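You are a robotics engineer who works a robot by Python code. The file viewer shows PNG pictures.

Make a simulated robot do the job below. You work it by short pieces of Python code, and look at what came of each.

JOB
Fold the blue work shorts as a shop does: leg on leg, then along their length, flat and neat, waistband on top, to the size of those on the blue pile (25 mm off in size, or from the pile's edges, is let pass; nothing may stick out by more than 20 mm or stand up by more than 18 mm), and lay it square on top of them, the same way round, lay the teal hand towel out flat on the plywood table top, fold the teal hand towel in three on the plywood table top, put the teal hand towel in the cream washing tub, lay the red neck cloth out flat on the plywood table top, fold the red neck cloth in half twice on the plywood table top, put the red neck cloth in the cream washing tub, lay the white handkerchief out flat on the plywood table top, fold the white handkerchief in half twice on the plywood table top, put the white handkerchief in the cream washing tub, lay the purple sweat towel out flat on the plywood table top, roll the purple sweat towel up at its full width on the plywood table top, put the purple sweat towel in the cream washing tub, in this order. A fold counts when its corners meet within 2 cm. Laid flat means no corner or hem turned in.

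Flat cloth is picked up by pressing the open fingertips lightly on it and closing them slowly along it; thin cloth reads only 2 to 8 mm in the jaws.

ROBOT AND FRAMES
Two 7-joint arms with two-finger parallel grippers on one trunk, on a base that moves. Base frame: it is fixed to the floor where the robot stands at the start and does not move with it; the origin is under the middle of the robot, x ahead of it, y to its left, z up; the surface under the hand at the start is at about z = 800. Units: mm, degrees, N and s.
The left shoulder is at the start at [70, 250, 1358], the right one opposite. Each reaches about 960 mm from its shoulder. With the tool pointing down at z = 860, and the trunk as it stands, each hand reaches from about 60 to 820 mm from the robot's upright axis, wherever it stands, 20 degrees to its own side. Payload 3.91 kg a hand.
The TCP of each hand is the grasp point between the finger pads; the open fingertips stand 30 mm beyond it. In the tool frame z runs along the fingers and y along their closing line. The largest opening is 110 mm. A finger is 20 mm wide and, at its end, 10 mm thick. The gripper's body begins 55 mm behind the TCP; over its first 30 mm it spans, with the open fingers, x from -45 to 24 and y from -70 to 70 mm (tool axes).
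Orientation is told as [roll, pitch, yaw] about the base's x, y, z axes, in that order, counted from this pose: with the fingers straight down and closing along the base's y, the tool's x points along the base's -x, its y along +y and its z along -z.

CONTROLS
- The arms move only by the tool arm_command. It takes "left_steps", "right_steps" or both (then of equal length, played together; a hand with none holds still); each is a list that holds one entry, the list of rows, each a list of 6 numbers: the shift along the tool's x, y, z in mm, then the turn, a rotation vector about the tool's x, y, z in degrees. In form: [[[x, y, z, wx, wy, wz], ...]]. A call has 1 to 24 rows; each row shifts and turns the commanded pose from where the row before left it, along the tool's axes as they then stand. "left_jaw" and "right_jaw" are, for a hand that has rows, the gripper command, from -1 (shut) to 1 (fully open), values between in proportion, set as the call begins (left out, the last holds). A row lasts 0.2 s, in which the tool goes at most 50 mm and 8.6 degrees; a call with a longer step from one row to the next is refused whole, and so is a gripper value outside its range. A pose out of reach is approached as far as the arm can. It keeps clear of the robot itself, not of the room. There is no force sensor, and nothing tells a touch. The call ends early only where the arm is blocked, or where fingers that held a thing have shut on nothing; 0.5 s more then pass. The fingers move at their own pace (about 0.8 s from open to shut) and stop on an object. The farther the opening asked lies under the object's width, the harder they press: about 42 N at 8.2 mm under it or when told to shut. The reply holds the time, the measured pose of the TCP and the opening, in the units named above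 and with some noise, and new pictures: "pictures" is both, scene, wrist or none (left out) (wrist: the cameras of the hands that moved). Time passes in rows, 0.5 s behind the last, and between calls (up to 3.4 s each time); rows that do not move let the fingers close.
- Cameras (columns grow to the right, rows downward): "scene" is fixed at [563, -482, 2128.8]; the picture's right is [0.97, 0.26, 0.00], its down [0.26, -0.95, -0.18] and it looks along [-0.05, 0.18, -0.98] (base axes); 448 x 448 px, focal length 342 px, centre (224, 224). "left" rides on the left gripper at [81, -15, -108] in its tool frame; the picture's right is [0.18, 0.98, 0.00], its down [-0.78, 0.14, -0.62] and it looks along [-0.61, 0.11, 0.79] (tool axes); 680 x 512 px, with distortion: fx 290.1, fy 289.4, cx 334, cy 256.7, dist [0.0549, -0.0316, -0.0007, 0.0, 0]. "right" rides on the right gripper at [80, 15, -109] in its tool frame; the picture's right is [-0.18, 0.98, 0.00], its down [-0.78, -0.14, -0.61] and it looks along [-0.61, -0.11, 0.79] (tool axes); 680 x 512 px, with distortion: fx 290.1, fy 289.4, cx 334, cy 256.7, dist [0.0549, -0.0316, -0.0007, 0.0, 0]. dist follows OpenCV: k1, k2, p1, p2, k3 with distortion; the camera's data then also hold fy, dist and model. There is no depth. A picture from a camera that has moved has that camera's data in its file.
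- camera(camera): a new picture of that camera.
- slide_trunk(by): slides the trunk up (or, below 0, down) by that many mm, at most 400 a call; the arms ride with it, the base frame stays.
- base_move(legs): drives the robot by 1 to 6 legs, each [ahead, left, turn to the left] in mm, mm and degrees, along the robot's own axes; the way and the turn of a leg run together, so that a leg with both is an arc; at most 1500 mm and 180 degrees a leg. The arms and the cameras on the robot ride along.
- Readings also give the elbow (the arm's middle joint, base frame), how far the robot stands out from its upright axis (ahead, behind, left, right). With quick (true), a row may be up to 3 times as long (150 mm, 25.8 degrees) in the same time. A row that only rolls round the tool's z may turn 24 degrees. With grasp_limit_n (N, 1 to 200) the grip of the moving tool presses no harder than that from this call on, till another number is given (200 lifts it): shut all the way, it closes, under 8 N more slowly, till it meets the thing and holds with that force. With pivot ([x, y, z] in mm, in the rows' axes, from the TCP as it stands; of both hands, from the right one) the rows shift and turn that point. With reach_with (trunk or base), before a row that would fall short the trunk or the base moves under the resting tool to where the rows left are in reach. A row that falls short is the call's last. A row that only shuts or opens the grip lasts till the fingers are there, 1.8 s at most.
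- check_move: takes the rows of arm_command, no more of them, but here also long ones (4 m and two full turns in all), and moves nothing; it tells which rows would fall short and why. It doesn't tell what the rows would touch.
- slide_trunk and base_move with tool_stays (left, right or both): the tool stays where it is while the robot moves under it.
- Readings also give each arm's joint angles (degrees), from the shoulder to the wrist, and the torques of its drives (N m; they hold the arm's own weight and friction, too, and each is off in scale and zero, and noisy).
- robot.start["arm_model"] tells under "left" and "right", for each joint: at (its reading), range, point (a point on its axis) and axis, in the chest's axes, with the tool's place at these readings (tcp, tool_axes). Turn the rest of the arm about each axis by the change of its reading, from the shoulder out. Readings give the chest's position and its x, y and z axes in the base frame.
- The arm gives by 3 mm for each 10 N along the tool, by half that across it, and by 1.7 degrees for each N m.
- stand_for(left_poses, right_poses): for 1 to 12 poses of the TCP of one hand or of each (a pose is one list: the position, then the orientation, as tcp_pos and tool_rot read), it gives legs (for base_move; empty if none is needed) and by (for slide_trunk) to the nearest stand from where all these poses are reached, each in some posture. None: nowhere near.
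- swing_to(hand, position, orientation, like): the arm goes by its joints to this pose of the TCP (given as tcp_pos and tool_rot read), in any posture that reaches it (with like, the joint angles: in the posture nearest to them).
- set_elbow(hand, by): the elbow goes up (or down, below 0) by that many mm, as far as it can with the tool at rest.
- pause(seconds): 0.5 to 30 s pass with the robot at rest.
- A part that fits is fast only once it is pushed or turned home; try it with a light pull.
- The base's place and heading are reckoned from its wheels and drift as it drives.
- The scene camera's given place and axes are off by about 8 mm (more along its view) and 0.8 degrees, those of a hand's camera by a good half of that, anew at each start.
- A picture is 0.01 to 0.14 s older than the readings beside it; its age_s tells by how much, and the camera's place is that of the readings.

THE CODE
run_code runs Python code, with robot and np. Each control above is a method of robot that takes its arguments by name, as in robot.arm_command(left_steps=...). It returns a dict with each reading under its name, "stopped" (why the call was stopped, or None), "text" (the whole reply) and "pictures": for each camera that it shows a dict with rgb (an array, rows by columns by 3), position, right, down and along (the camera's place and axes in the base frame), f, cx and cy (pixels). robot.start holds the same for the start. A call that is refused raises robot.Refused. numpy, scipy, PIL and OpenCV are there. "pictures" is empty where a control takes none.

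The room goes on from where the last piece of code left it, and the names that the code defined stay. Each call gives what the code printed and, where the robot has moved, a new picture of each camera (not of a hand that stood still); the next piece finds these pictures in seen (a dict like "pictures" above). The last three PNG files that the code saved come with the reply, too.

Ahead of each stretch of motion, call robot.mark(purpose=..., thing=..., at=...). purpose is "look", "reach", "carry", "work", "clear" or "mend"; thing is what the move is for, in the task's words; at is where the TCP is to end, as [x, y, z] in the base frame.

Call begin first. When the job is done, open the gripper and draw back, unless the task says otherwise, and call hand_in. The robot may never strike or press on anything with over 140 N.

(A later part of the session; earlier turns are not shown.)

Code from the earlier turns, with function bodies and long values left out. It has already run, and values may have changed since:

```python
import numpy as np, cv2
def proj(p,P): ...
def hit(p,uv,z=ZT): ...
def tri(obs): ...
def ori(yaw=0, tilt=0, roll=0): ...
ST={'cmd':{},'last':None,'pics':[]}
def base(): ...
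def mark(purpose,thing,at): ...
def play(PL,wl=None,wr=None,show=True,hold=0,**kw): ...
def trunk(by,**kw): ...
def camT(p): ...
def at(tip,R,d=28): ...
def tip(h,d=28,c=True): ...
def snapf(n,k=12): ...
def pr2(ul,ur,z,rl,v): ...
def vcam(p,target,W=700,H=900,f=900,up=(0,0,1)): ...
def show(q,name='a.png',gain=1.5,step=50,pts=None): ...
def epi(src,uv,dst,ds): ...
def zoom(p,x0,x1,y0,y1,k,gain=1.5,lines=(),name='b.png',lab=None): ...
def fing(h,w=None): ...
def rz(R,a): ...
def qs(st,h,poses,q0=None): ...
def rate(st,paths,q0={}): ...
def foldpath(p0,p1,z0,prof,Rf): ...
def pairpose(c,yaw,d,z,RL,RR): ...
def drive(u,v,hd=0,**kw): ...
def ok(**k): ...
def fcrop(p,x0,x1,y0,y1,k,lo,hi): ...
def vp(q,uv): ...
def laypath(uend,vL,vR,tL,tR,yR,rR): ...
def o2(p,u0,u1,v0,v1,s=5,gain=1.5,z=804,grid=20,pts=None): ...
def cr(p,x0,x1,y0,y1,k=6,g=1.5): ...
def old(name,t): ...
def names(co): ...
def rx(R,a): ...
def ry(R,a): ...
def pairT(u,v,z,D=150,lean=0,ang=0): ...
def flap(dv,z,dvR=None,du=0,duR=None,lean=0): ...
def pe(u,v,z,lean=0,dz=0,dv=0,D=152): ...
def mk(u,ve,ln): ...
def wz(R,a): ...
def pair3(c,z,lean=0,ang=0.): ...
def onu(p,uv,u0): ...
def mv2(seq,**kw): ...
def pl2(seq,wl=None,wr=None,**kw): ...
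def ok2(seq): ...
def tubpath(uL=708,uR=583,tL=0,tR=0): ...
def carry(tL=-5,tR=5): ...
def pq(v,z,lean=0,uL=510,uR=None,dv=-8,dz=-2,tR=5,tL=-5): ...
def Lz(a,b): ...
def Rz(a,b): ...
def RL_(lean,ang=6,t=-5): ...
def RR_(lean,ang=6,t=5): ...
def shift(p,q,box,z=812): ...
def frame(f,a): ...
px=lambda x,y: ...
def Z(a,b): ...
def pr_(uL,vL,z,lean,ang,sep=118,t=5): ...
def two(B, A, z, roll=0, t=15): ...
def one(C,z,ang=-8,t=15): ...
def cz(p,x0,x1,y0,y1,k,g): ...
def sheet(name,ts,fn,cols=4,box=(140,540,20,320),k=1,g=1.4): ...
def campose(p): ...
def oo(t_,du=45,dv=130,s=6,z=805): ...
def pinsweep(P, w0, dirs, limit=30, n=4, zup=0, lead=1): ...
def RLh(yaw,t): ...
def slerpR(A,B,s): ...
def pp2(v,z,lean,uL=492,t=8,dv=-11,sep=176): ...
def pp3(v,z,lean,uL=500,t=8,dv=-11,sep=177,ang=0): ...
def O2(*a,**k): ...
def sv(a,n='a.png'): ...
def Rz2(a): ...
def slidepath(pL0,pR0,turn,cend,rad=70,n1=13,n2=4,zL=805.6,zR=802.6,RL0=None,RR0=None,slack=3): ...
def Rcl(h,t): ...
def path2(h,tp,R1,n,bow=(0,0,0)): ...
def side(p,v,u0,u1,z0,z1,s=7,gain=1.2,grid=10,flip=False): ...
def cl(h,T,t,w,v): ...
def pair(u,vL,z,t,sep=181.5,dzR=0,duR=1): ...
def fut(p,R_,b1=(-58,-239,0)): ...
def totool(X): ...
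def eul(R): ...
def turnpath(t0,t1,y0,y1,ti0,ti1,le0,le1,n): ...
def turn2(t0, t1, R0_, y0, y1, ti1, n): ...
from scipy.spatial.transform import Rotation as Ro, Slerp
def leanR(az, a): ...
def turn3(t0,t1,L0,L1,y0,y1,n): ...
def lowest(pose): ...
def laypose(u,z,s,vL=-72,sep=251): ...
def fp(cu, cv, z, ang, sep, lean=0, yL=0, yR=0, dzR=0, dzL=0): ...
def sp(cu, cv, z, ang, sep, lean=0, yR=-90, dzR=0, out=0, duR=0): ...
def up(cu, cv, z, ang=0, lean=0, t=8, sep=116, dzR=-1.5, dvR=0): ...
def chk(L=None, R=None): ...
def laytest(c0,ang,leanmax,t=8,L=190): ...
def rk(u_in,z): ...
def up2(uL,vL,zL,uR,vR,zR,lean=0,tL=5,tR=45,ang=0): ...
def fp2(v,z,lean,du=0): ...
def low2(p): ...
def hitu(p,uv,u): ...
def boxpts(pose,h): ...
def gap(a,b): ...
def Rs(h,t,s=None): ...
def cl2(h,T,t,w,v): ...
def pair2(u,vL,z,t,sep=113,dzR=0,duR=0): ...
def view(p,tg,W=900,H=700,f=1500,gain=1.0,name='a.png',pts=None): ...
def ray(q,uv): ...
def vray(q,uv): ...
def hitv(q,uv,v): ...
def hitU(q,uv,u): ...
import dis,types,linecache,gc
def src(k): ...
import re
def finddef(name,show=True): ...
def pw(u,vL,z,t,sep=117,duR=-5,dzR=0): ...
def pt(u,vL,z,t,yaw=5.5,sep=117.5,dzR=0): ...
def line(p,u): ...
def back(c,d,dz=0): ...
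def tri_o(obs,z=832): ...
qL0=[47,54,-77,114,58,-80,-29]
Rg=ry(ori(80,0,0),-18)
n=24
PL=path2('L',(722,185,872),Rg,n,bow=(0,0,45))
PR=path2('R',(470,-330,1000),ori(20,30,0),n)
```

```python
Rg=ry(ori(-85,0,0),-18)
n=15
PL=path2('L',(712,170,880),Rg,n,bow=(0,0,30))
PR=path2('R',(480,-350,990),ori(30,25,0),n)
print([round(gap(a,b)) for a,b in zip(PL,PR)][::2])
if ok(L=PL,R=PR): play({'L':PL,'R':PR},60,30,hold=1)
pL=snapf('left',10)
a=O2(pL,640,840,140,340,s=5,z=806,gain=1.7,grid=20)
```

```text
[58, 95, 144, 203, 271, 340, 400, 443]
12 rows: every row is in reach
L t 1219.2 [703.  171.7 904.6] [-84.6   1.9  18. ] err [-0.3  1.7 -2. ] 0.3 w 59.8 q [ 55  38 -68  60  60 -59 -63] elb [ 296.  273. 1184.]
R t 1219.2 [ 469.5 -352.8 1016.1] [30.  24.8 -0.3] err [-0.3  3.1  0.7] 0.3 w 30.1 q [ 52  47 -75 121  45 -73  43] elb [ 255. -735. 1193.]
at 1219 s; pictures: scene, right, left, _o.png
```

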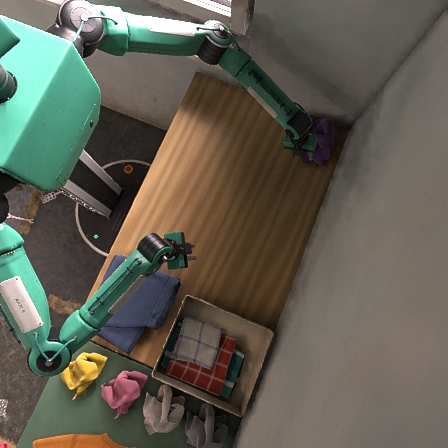

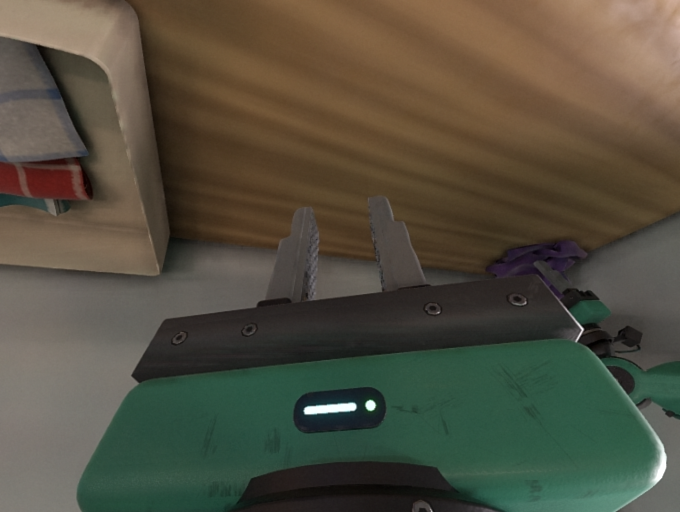

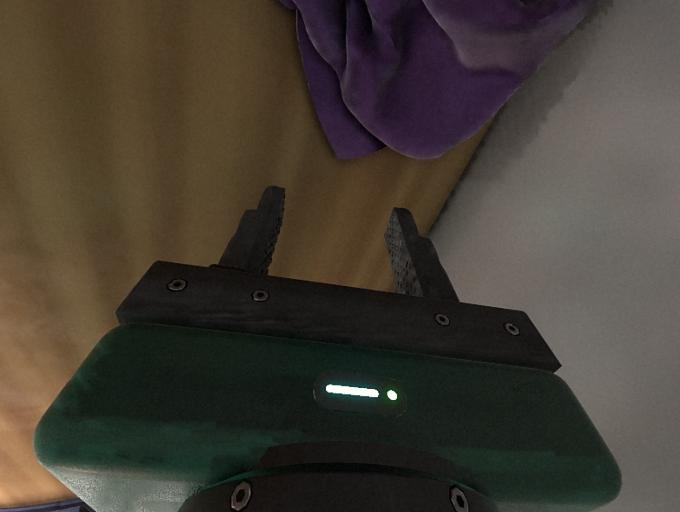

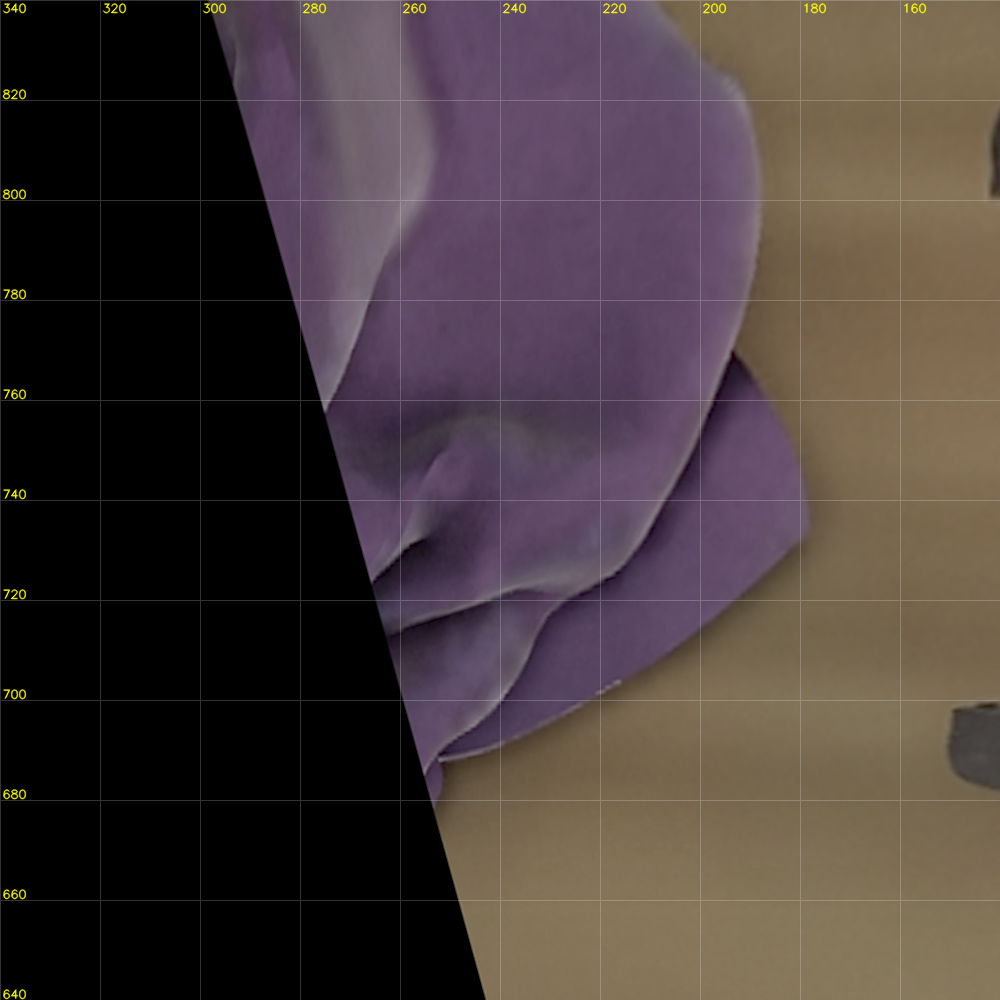

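```python
pL=snapf('left',30);pR=snapf('right',40)
T=np.array([745,195,812.])
ims=[]
for p,f,g in ((pL,1500,2.2),(pR,4500,2.0),(old('left',37.3),3200,2.0),(old('left',998.0),4200,2.0),(old('right',1178.5),5500,2.2),(old('left',0.0),2400,2.0)):
    q=vcam(p,T,800,520,f,np.array([0,0,1.]))
    ims.append((255*(q['rgb']/255.)**(1/g)).astype(np.uint8))
sv(np.vstack([np.hstack(ims[:2]),np.hstack(ims[2:4]),np.hstack(ims[4:])]),'a.png')
```

```text
at 1219 s; pictures: a.png
```

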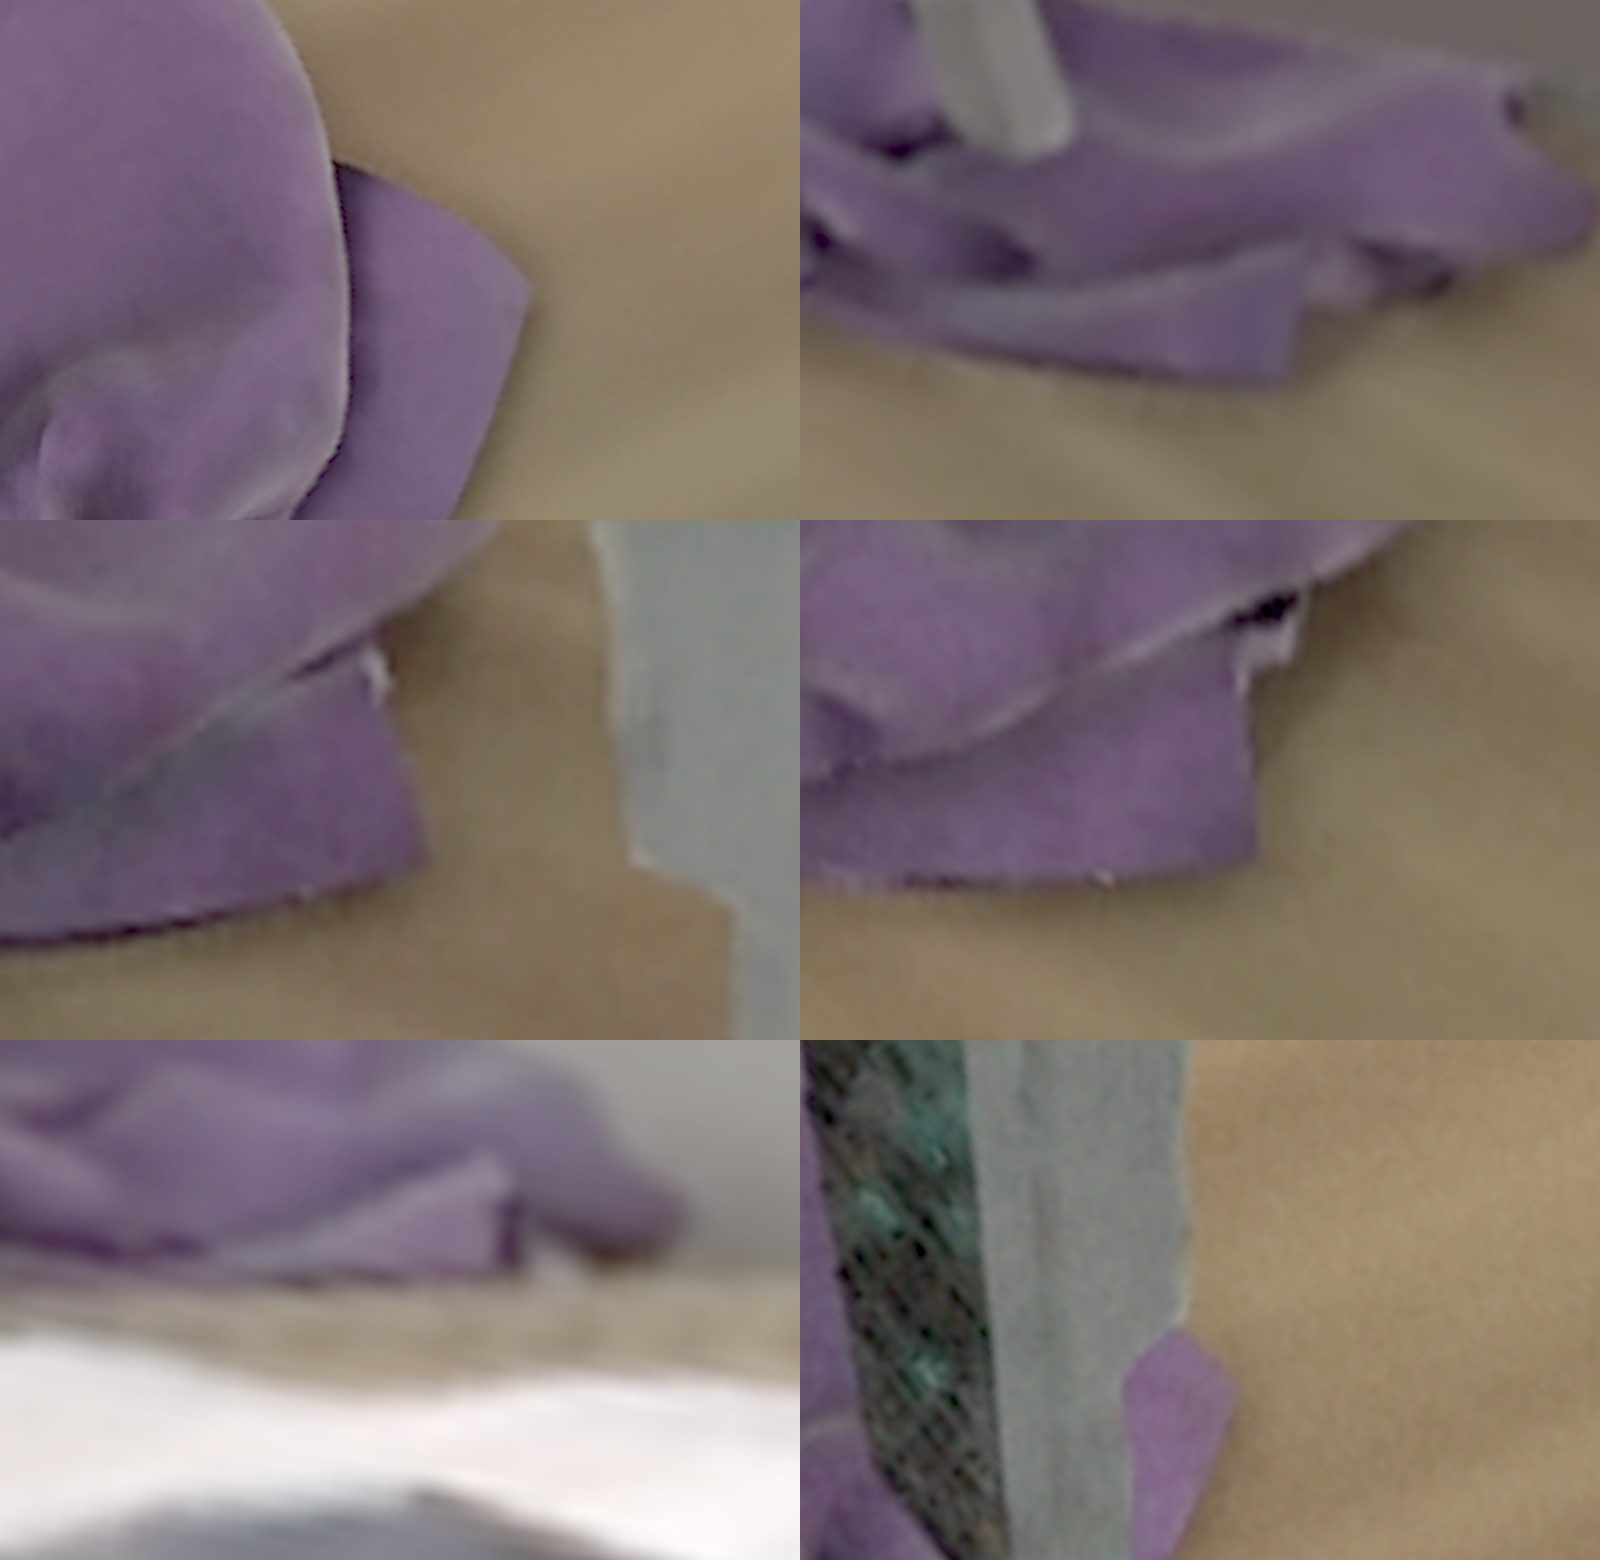

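```python
b=base()
for ch in (1363,1320,1300):
  for t in (4,8,12):
    Rg=ry(ori(-88,0,0),-t)
    print(t,end=' ');rate((b[0],b[1],b[2],ch),{'L':[at((728,188,850),Rg),at((733,190,804),Rg)]})
print(finddef('trunk')[-1][1])
qa=vcam(pL,T,800,520,1500,np.array([0,0,1.]));qb=vcam(pR,T,800,520,4500,np.array([0,0,1.]));qc=vcam(old('left',998.0),T,800,520,4200,np.array([0,0,1.]))
print(tri([(qa,(531,290)),(qb,(490,385))]),tri([(qa,(531,290)),(qc,(457,338))]))
print(hit(qa,(531,290),806.5))
```

```text
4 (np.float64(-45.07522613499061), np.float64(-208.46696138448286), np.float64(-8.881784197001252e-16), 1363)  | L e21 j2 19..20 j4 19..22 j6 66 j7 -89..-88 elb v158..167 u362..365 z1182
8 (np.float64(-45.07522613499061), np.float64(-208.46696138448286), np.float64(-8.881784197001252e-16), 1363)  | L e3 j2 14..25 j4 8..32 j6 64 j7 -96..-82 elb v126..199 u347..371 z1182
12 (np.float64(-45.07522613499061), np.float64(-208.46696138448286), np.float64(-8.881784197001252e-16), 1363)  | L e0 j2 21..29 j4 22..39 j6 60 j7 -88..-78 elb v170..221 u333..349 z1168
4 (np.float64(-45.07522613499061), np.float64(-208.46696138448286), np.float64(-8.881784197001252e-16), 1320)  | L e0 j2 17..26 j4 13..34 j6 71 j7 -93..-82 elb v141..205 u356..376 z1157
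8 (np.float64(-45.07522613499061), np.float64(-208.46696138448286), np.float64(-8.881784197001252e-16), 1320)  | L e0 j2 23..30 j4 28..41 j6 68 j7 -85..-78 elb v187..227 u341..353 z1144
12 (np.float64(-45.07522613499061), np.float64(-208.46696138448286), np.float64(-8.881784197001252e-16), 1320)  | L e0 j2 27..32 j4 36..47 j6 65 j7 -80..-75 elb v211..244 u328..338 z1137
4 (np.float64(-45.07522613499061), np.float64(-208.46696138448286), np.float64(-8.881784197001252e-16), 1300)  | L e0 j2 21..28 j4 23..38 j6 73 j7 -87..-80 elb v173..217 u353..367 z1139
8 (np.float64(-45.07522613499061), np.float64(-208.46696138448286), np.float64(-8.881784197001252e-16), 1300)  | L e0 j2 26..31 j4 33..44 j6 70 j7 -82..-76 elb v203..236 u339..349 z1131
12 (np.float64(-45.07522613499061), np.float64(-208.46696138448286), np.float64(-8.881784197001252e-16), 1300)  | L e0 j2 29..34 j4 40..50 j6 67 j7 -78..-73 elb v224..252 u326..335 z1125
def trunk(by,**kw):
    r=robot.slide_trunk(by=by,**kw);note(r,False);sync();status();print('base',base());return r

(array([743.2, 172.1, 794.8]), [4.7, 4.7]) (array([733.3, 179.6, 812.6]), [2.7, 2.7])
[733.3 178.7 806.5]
at 1219 s; pictures: none, as the robot has not moved
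```

```python
Rg=ry(ori(-90,0,0),-8)
mark('reach','purple sweat towel',at((736,189,806),Rg)[0])
PL=path2('L',(732,183,892),Rg,3)
if ok(L=PL): play({'L':PL},53,None)
trunk(-45)
print(tip('L').round(1))
PL=[at(p,Rg) for p in ((735,187,836),(736,189,822),(736,189,814),(736,189,811))]
if ok(L=PL): play({'L':PL})
pL=snapf('left',10);pR=snapf('right',16)
a=O2(pL,670,800,150,260,s=8,z=808,gain=1.9,grid=10)
q=vcam(pR,T,900,600,4000,np.array([0,0,1.])); show(q,'/tmp/a.png',gain=2.0)
```

```text
2 rows: every row is in reach
L t 1220.7 [727.8 185.2 918.1] [-89.9   0.1   7.9] err [-0.3  2.2 -1.6] 0.2 w 52.8 q [ 62  30 -68  42  67 -68 -80] elb [ 341.  225. 1203.]
L t 1221.9 [727.8 184.8 873.4] [-89.9   0.1   8. ] err [0. 0. 0.] 0.0 w 52.8 q [ 62  30 -69  41  68 -68 -80] elb [ 342.  226. 1159.]
R t 1221.9 [ 469.1 -353.6  972.1] [30.  24.9 -0.3] err [0. 0. 0.] 0.0 w 30.1 q [ 53  47 -75 121  45 -73  43] elb [ 255. -736. 1148.]
base [ -45.1 -208.5   -0.  1318.7]
[731.7 184.7 845.7]
1 rows: every row is in reach
L t 1222.9 [732.6 189.2 840.3] [-89.9   0.1   8. ] err [0.5 0.2 1.6] 0.1 w 52.8 q [ 61  25 -68  32  68 -65 -85] elb [ 350.  197. 1148.]
at 1223 s; pictures: scene, right, left, _o.png, a.png
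```

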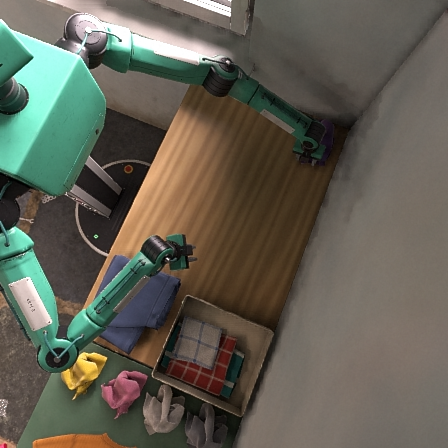

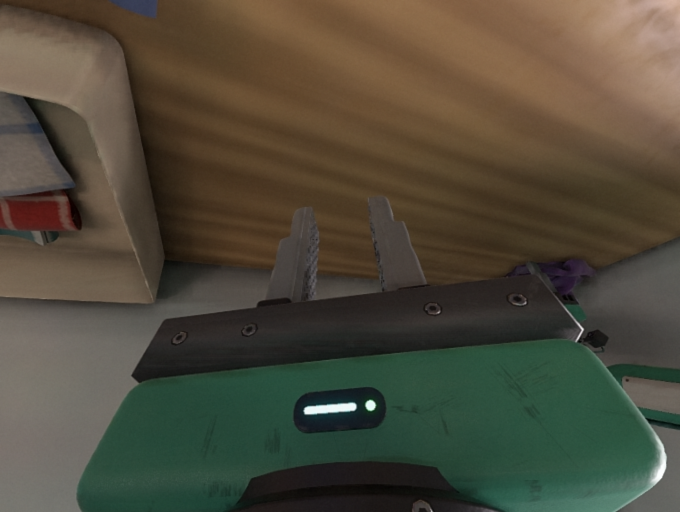

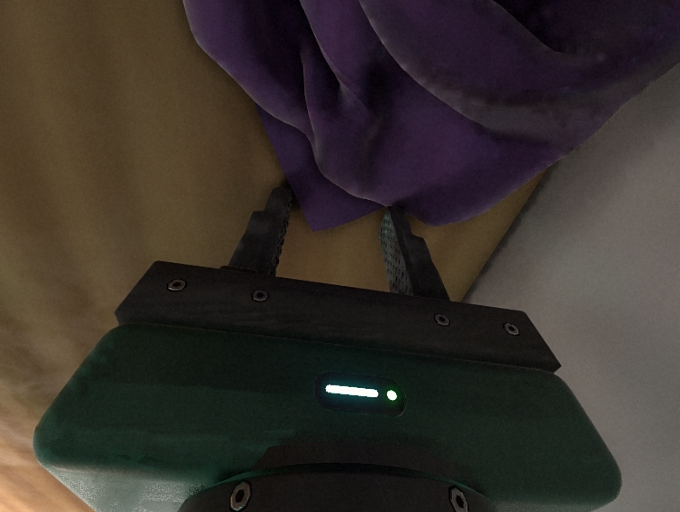

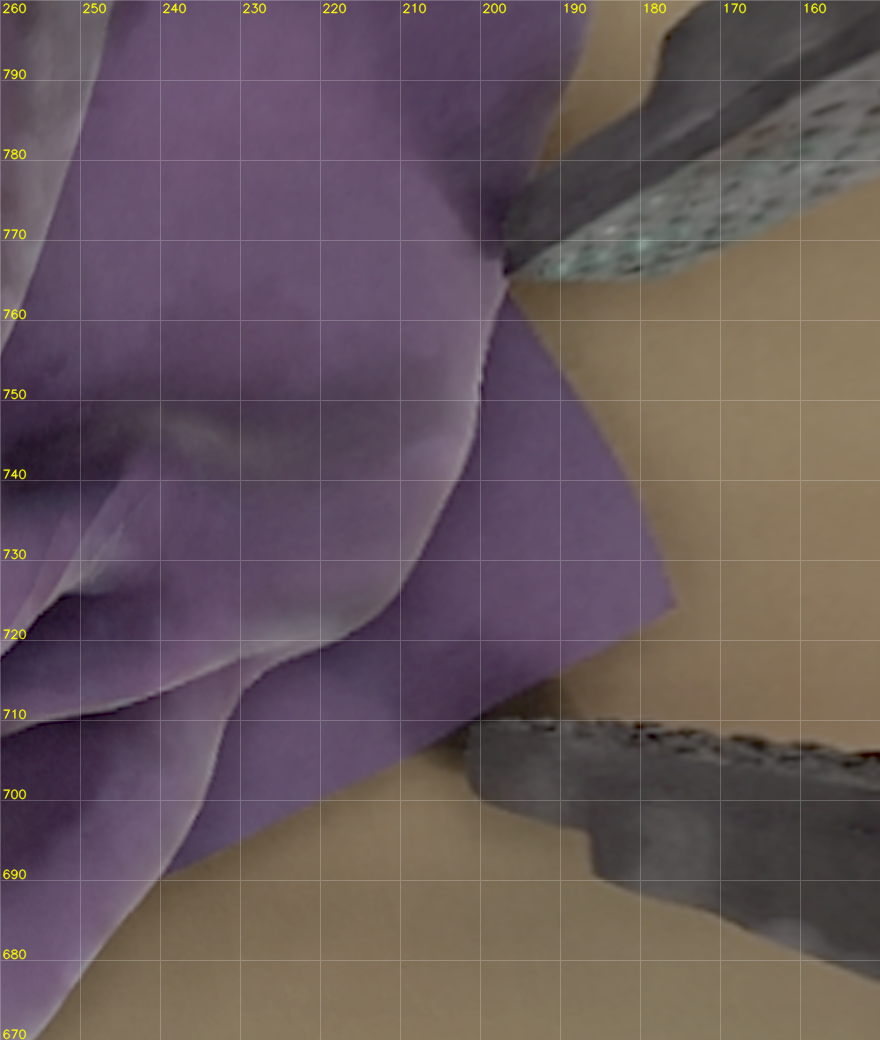

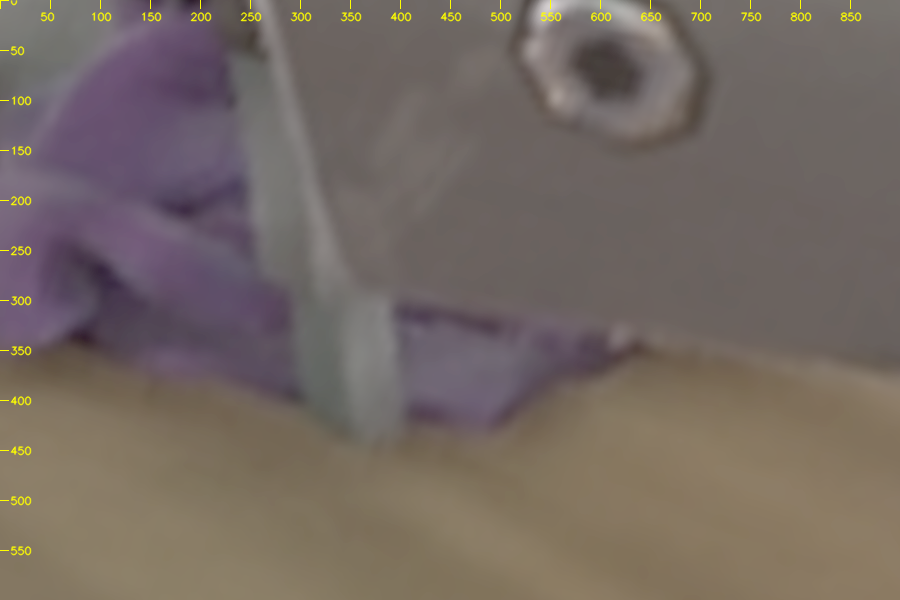

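```python
Rg2=ry(ori(-105,0,0),-5)
PL=[at((734,187,817),slerpR(Rg,Rg2,.35)),at((731,188,818),slerpR(Rg,Rg2,.7)),at((729,191,815),Rg2),at((729,192.5,810),Rg2),at((729,192.5,806.5),Rg2)]
if ok(L=PL): play({'L':PL},37,None)
pL=snapf('left',10)
a=O2(pL,670,800,150,260,s=8,z=808,gain=1.9,grid=10)
print([l for l in ST['last']['text'].split('\n') if 'torq' in l])
```

```text
3 rows: every row is in reach
L t 1224.1 [727.  191.9 839. ] [-104.9   -1.2    4.6] err [ 0.4 -0.6  4.6] 0.3 w 35.5 q [  62   23  -68   26   69  -67 -103] elb [ 358.  183. 1152.]
['left_joint torques: [20.67, 3.94, 3.8, 1.46, -0.04, -0.03, 0.04]', 'right_joint torques: [23.94, 4.28, 6.8, 2.71, -0.32, 0.45, -0.16]']
at 1224 s; pictures: scene, left, _o.png
```

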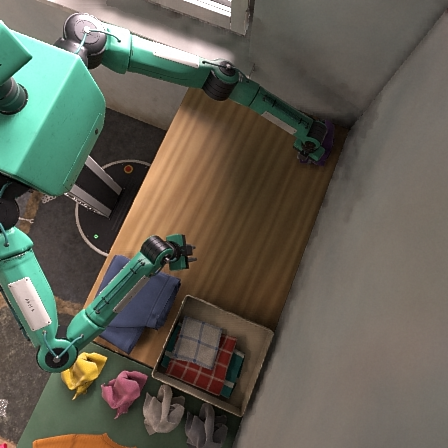

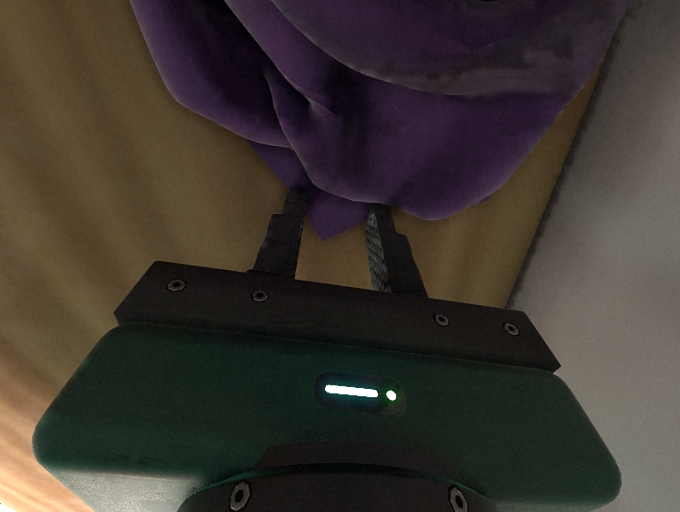

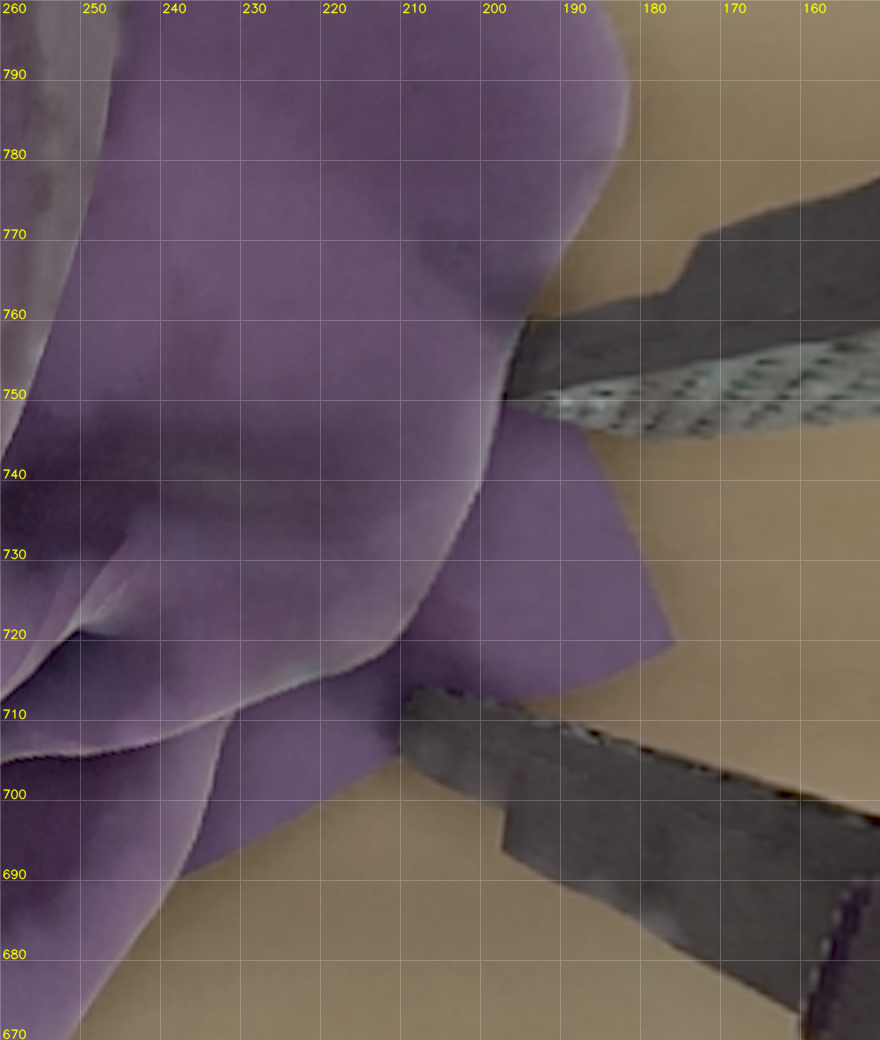

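```python
play({'L':[at((729,192.5,806),Rg2)]},0,None,hold=3,grasp_limit_n=35)
PL=[at(p,Rg2) for p in ((728.5,191,812),(727,187,822),(724,180,835))]
if ok(L=PL): play({'L':PL})
pL=snapf('left',10);pR=snapf('right',16)
sv(cr(pL,220,460,90,300,4,2.0),'b.png')
q=vcam(pR,T+[0,0,20],900,600,3000,np.array([0,0,1.])); show(q,'/tmp/a.png',gain=2.0)
```

```text
L t 1226.1 [727.2 192.9 837.8] [-105.1   -1.3    4.8] err [0.7 0.4 3.9] 0.1 w 2.6 q [  62   23  -68   26   69  -67 -104] elb [ 358.  183. 1151.]
1 rows: every row is in reach
L t 1227.2 [721.  180.1 862.3] [-105.1   -1.2    4.8] err [-0.6  0.1 -0.6] 0.1 w 1.9 q [ 62  28 -68  39  68 -70 -96] elb [ 345.  215. 1154.]
at 1230 s; pictures: scene, left, b.png, a.png
```

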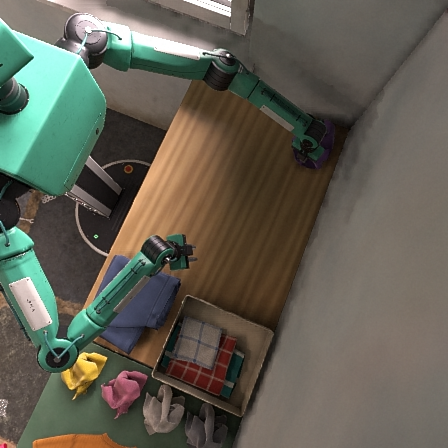

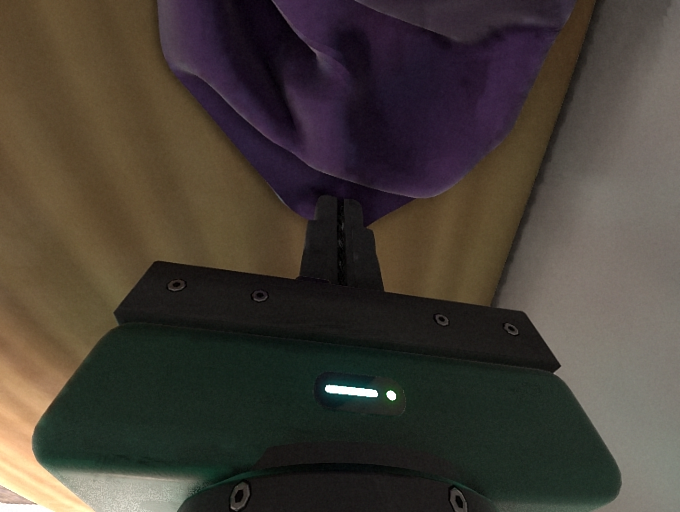

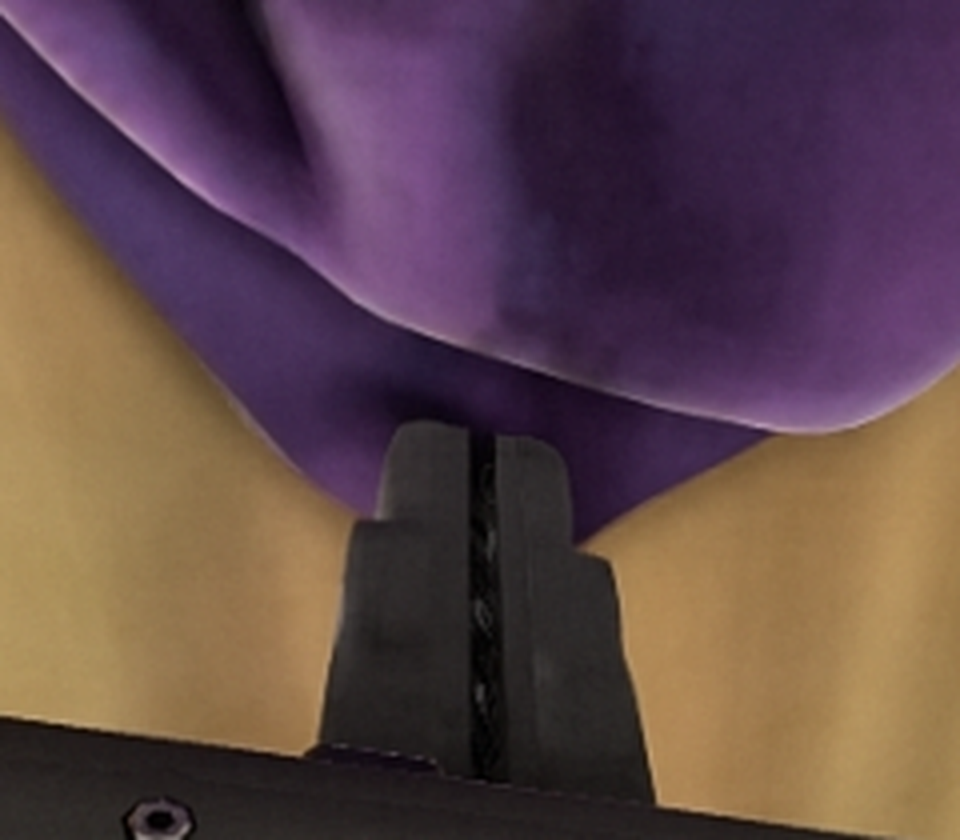

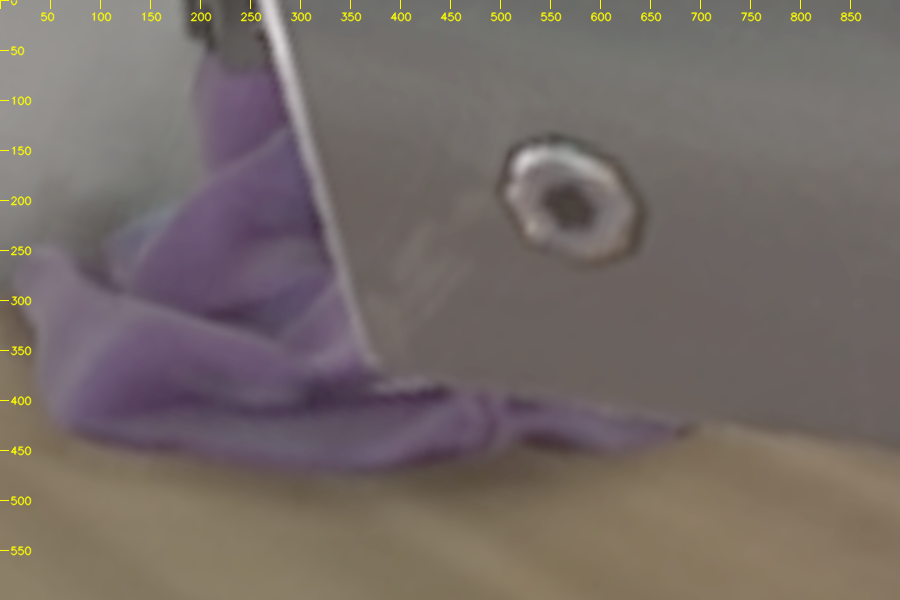

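```python
from scipy.interpolate import PchipInterpolator as PC
def spl(h,pts,Rs_,n,ease=True):
    P=np.vstack([tip(h)]+[np.array(p,float) for p in pts]);d=np.r_[0,np.cumsum(np.linalg.norm(np.diff(P,axis=0),axis=1))];d/=d[-1]
    RR=[ST['cmd'][h][1]]+list(Rs_);f=PC(d,P);out=[]
    for i in range(1,n+1):
        s=i/n;e=s*s*(3-2*s)*.5+s*.5 if ease else s
        k=min(np.searchsorted(d,e,side='right')-1,len(d)-2);t=(e-d[k])/(d[k+1]-d[k])
        out.append(at(f(e),slerpR(RR[k],RR[k+1],min(max(t,0),1))))
    return out
Rh=lambda t,y=-90: ry(ori(y,0,0),-t)
PL=spl('L',[(670,110,875),(590,0,960),(545,-90,1080),(540,-120,1170)],[Rh(10,-102),Rh(15,-97),Rh(22,-92),Rh(28)],22)
b=base()
rate((b[0],b[1],b[2],b[3]),{'L':PL[::2]+PL[-1:]})
print(min(gap(a,ST['cmd']['R']) for a in PL))
print(ok(L=PL))
```

```text
(np.float64(-45.07522613499061), np.float64(-208.46696138448286), np.float64(-8.881784197001252e-16), np.float64(1318.4))  | L e0 j2 29..41 j4 43..115 j6 86 j7 -92..-6 elb v223..293 u299..367 z1152
163.5440021387831
12 rows: every row is in reach
True
at 1233 s; pictures: scene
```

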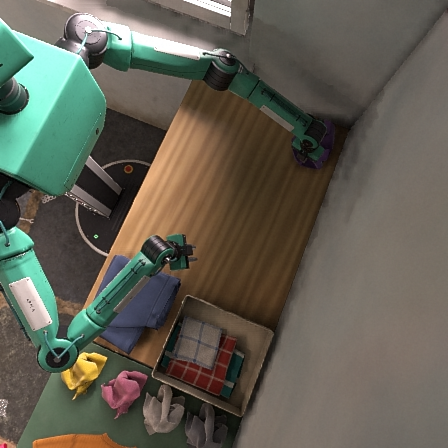

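```python
PR=path2('R',(400,-370,1020),ori(52,62,0),22)
print(min(gap(a,b_) for a,b_ in zip(PL,PR)))
mark('work','purple sweat towel',PL[-1][0])
if ok(L=PL,R=PR): play({'L':PL,'R':PR},None,28,hold=2)
```

```text
244.58583238880794
12 rows: every row is in reach
L t 1239.2 [ 526.1 -118.4 1194.3] [-89.9  -0.   28. ] err [-0.8  1.6 -0.4] 0.1 w 1.9 q [  78   31  -69  116   58 -102  -14] elb [ 370.  230. 1252.]
R t 1239.2 [ 385.4 -390.1 1032.2] [51.9 61.9  0.2] err [ 0.6 -0.6 -0.9] 0.3 w 26.9 q [ 34  73 -70 136  22 -19  37] elb [ 103. -836. 1213.]
at 1239 s; pictures: scene, right, left
```

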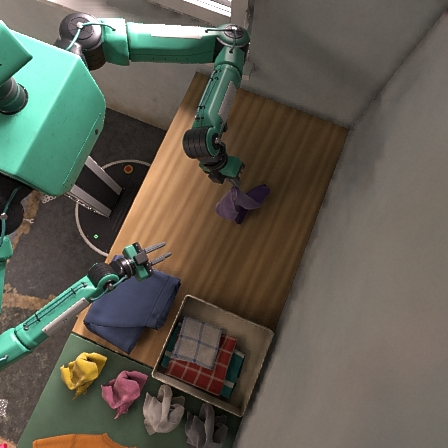

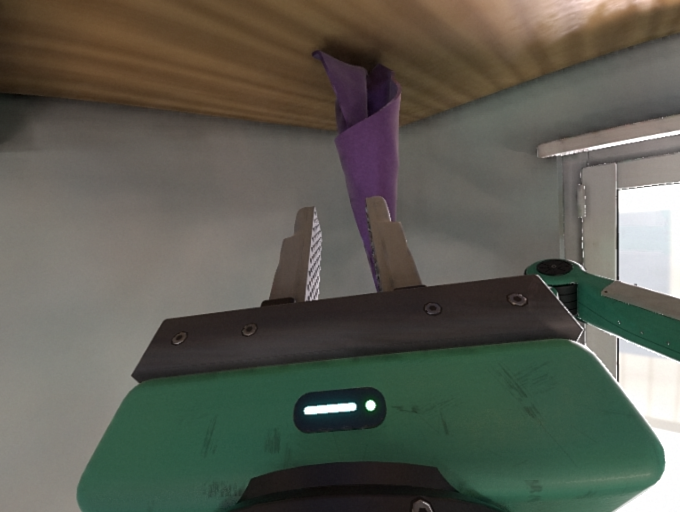

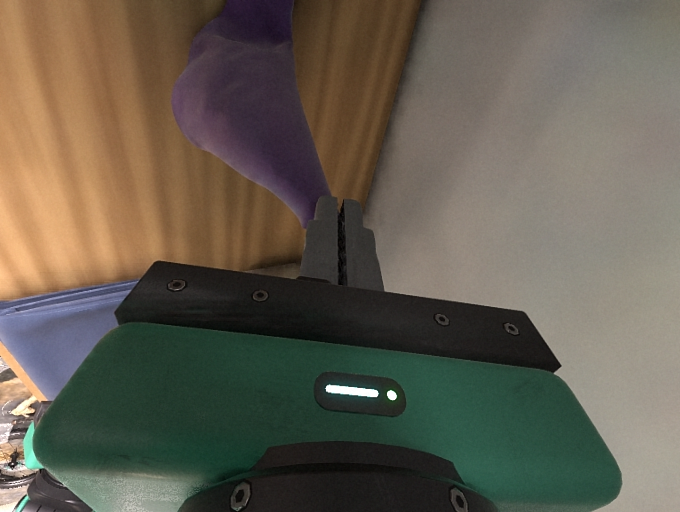

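```python
pR=snapf('right',12);pL=snapf('left',12);pS=snapf('scene',16)
Tt=np.array([540,-110,960.])
qR=vcam(pR,Tt,700,1000,900,np.array([0,0,1.])); show(qR,'/tmp/a.png',gain=1.8)
qL=vcam(pL,np.array([545,-70,900.]),900,900,1100,np.array([1,0,0.])); show(qL,'/tmp/b.png',gain=1.8)
a=O2(pS,420,760,-230,110,s=3,z=850,gain=1.9,grid=20)
```

```text
at 1242 s; pictures: a.png, b.png, _o.png
```

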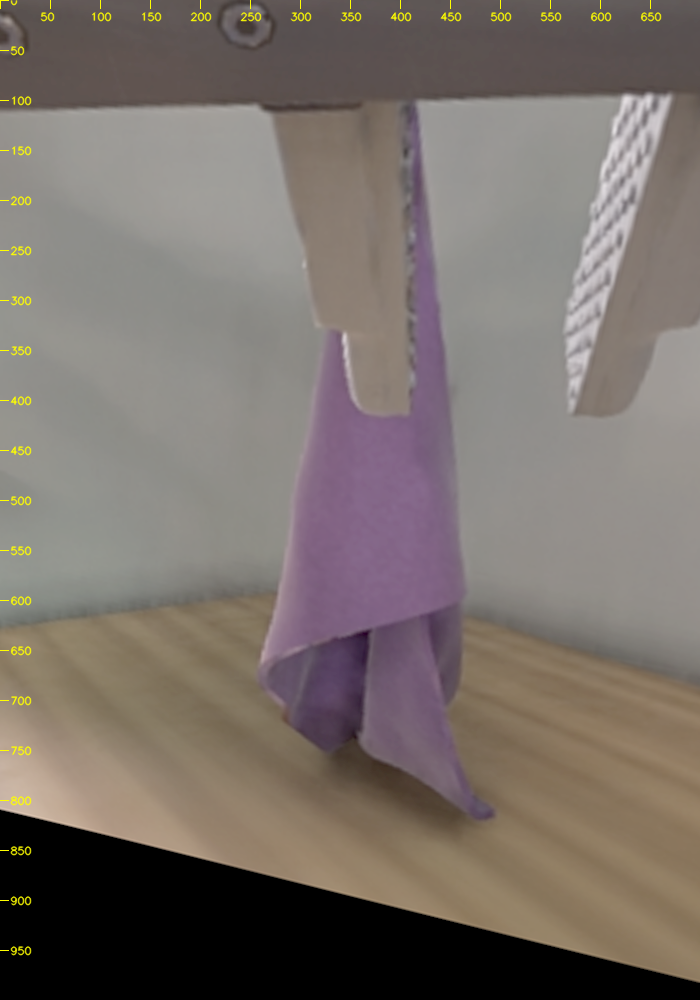

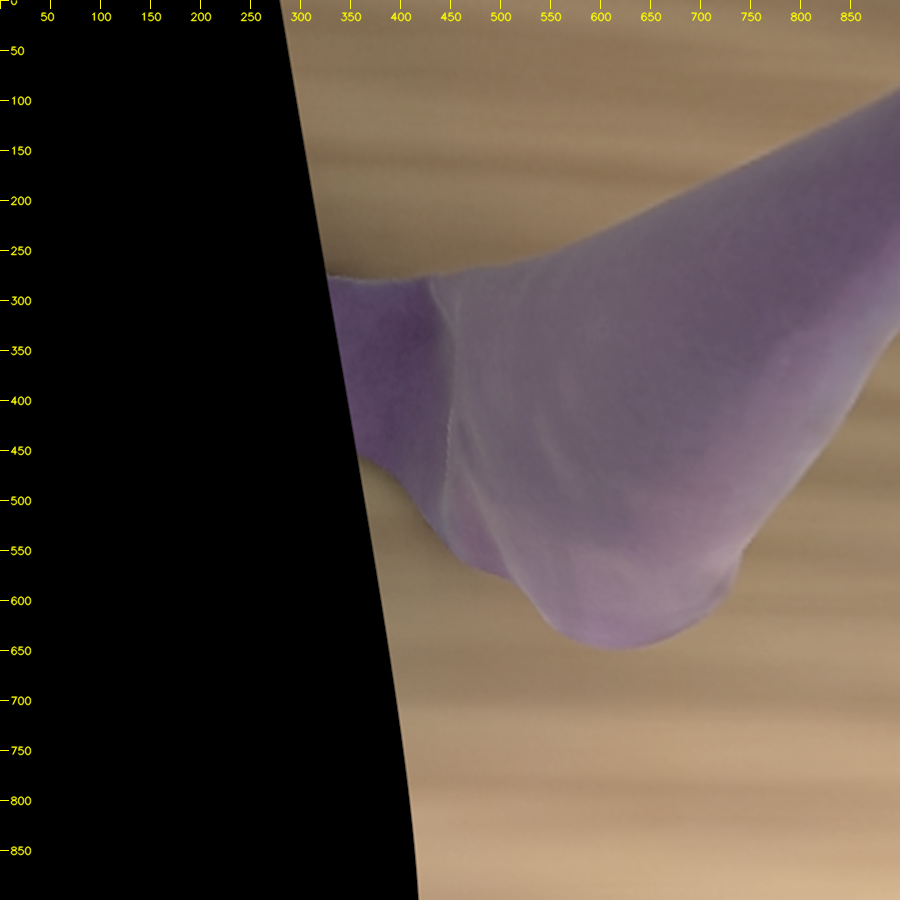

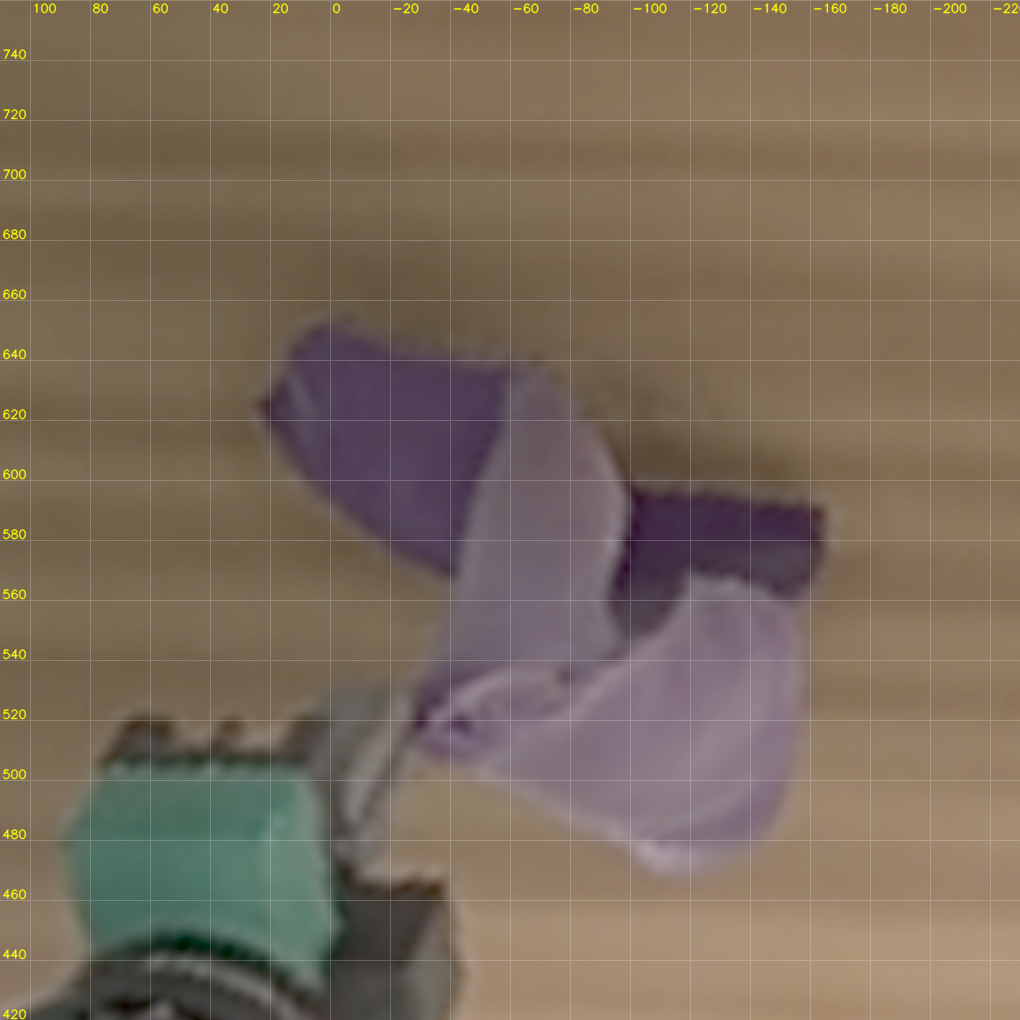

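```python
o=qR['position'];d=ray(qR,(465,595))
Xs=[o+d*s for s in np.arange(300,520,20)]
for X in Xs:
    h_=hit(pS,proj(pS,X),850); print(X.round(),h_.round(), round(np.linalg.norm(X-tip('L'))))
q=vcam(pR,np.array([560,-130,900.]),900,900,2200,np.array([0,0,1.])); show(q,'/tmp/a.png',gain=2.0)
print(hit(qR,(490,815),806),hit(qR,(330,752),805))
```

```text
[ 481. -270.  948.] [ 470. -258.  850.] 274
[ 494. -255.  943.] [ 484. -243.  850.] 268
[ 507. -240.  939.] [ 498. -227.  850.] 262
[ 519. -225.  935.] [ 512. -212.  850.] 259
[ 532. -210.  930.] [ 526. -197.  850.] 256
[ 545. -195.  926.] [ 540. -182.  850.] 255
[ 557. -181.  922.] [ 554. -167.  850.] 256
[ 570. -166.  917.] [ 567. -152.  850.] 258
[ 583. -151.  913.] [ 581. -138.  850.] 262
[ 595. -136.  909.] [ 594. -123.  850.] 268
[ 608. -121.  904.] [ 607. -108.  850.] 274
[ 581.9 -173.2  806. ] [558.4 -60.1 805. ]
at 1242 s; pictures: a.png
```

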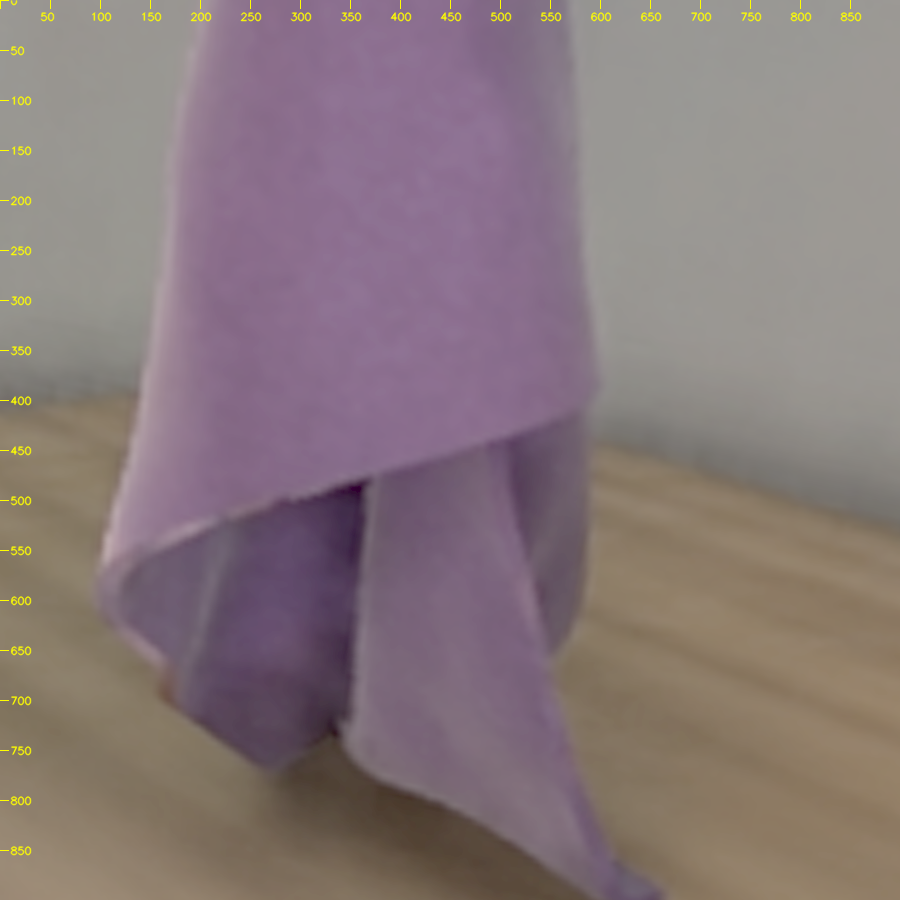

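```python
mark('work','purple sweat towel',(526,-118,1365))
trunk(172)
PR=path2('R',(390,-370,1110),ori(56,66,0),4)
if ok(R=PR): play({'R':PR},hold=2)
pR=snapf('right',12);pL=snapf('left',12);pS=snapf('scene',16)
qR=vcam(pR,np.array([540,-120,1050.]),700,1100,900,np.array([0,0,1.])); show(qR,'/tmp/a.png',gain=1.8)
a=O2(pS,400,700,-260,40,s=3.3,z=1085,gain=1.9,grid=20)
```

```text
L t 1244.4 [ 526.1 -119.4 1365.7] [-89.9  -0.   28. ] err [0. 0. 0.] 0.0 w 1.9 q [  78   31  -69  116   58 -102  -14] elb [ 370.  230. 1425.]
R t 1244.4 [ 385.8 -389.9 1203.4] [51.9 61.9  0.2] err [0. 0. 0.] 0.0 w 26.9 q [ 34  73 -70 136  22 -19  38] elb [ 104. -836. 1385.]
base [ -45.1 -208.5   -0.  1491. ]
2 rows: every row is in reach
R t 1246.8 [ 375.2 -391.  1121.5] [56.2 66.1 -0.2] err [-0.5  0.2  0.1] 0.3 w 26.9 q [ 20  68 -66 125  10  -5  36] elb [  87. -823. 1338.]
at 1250 s; pictures: scene, right, left, a.png, _o.png
```

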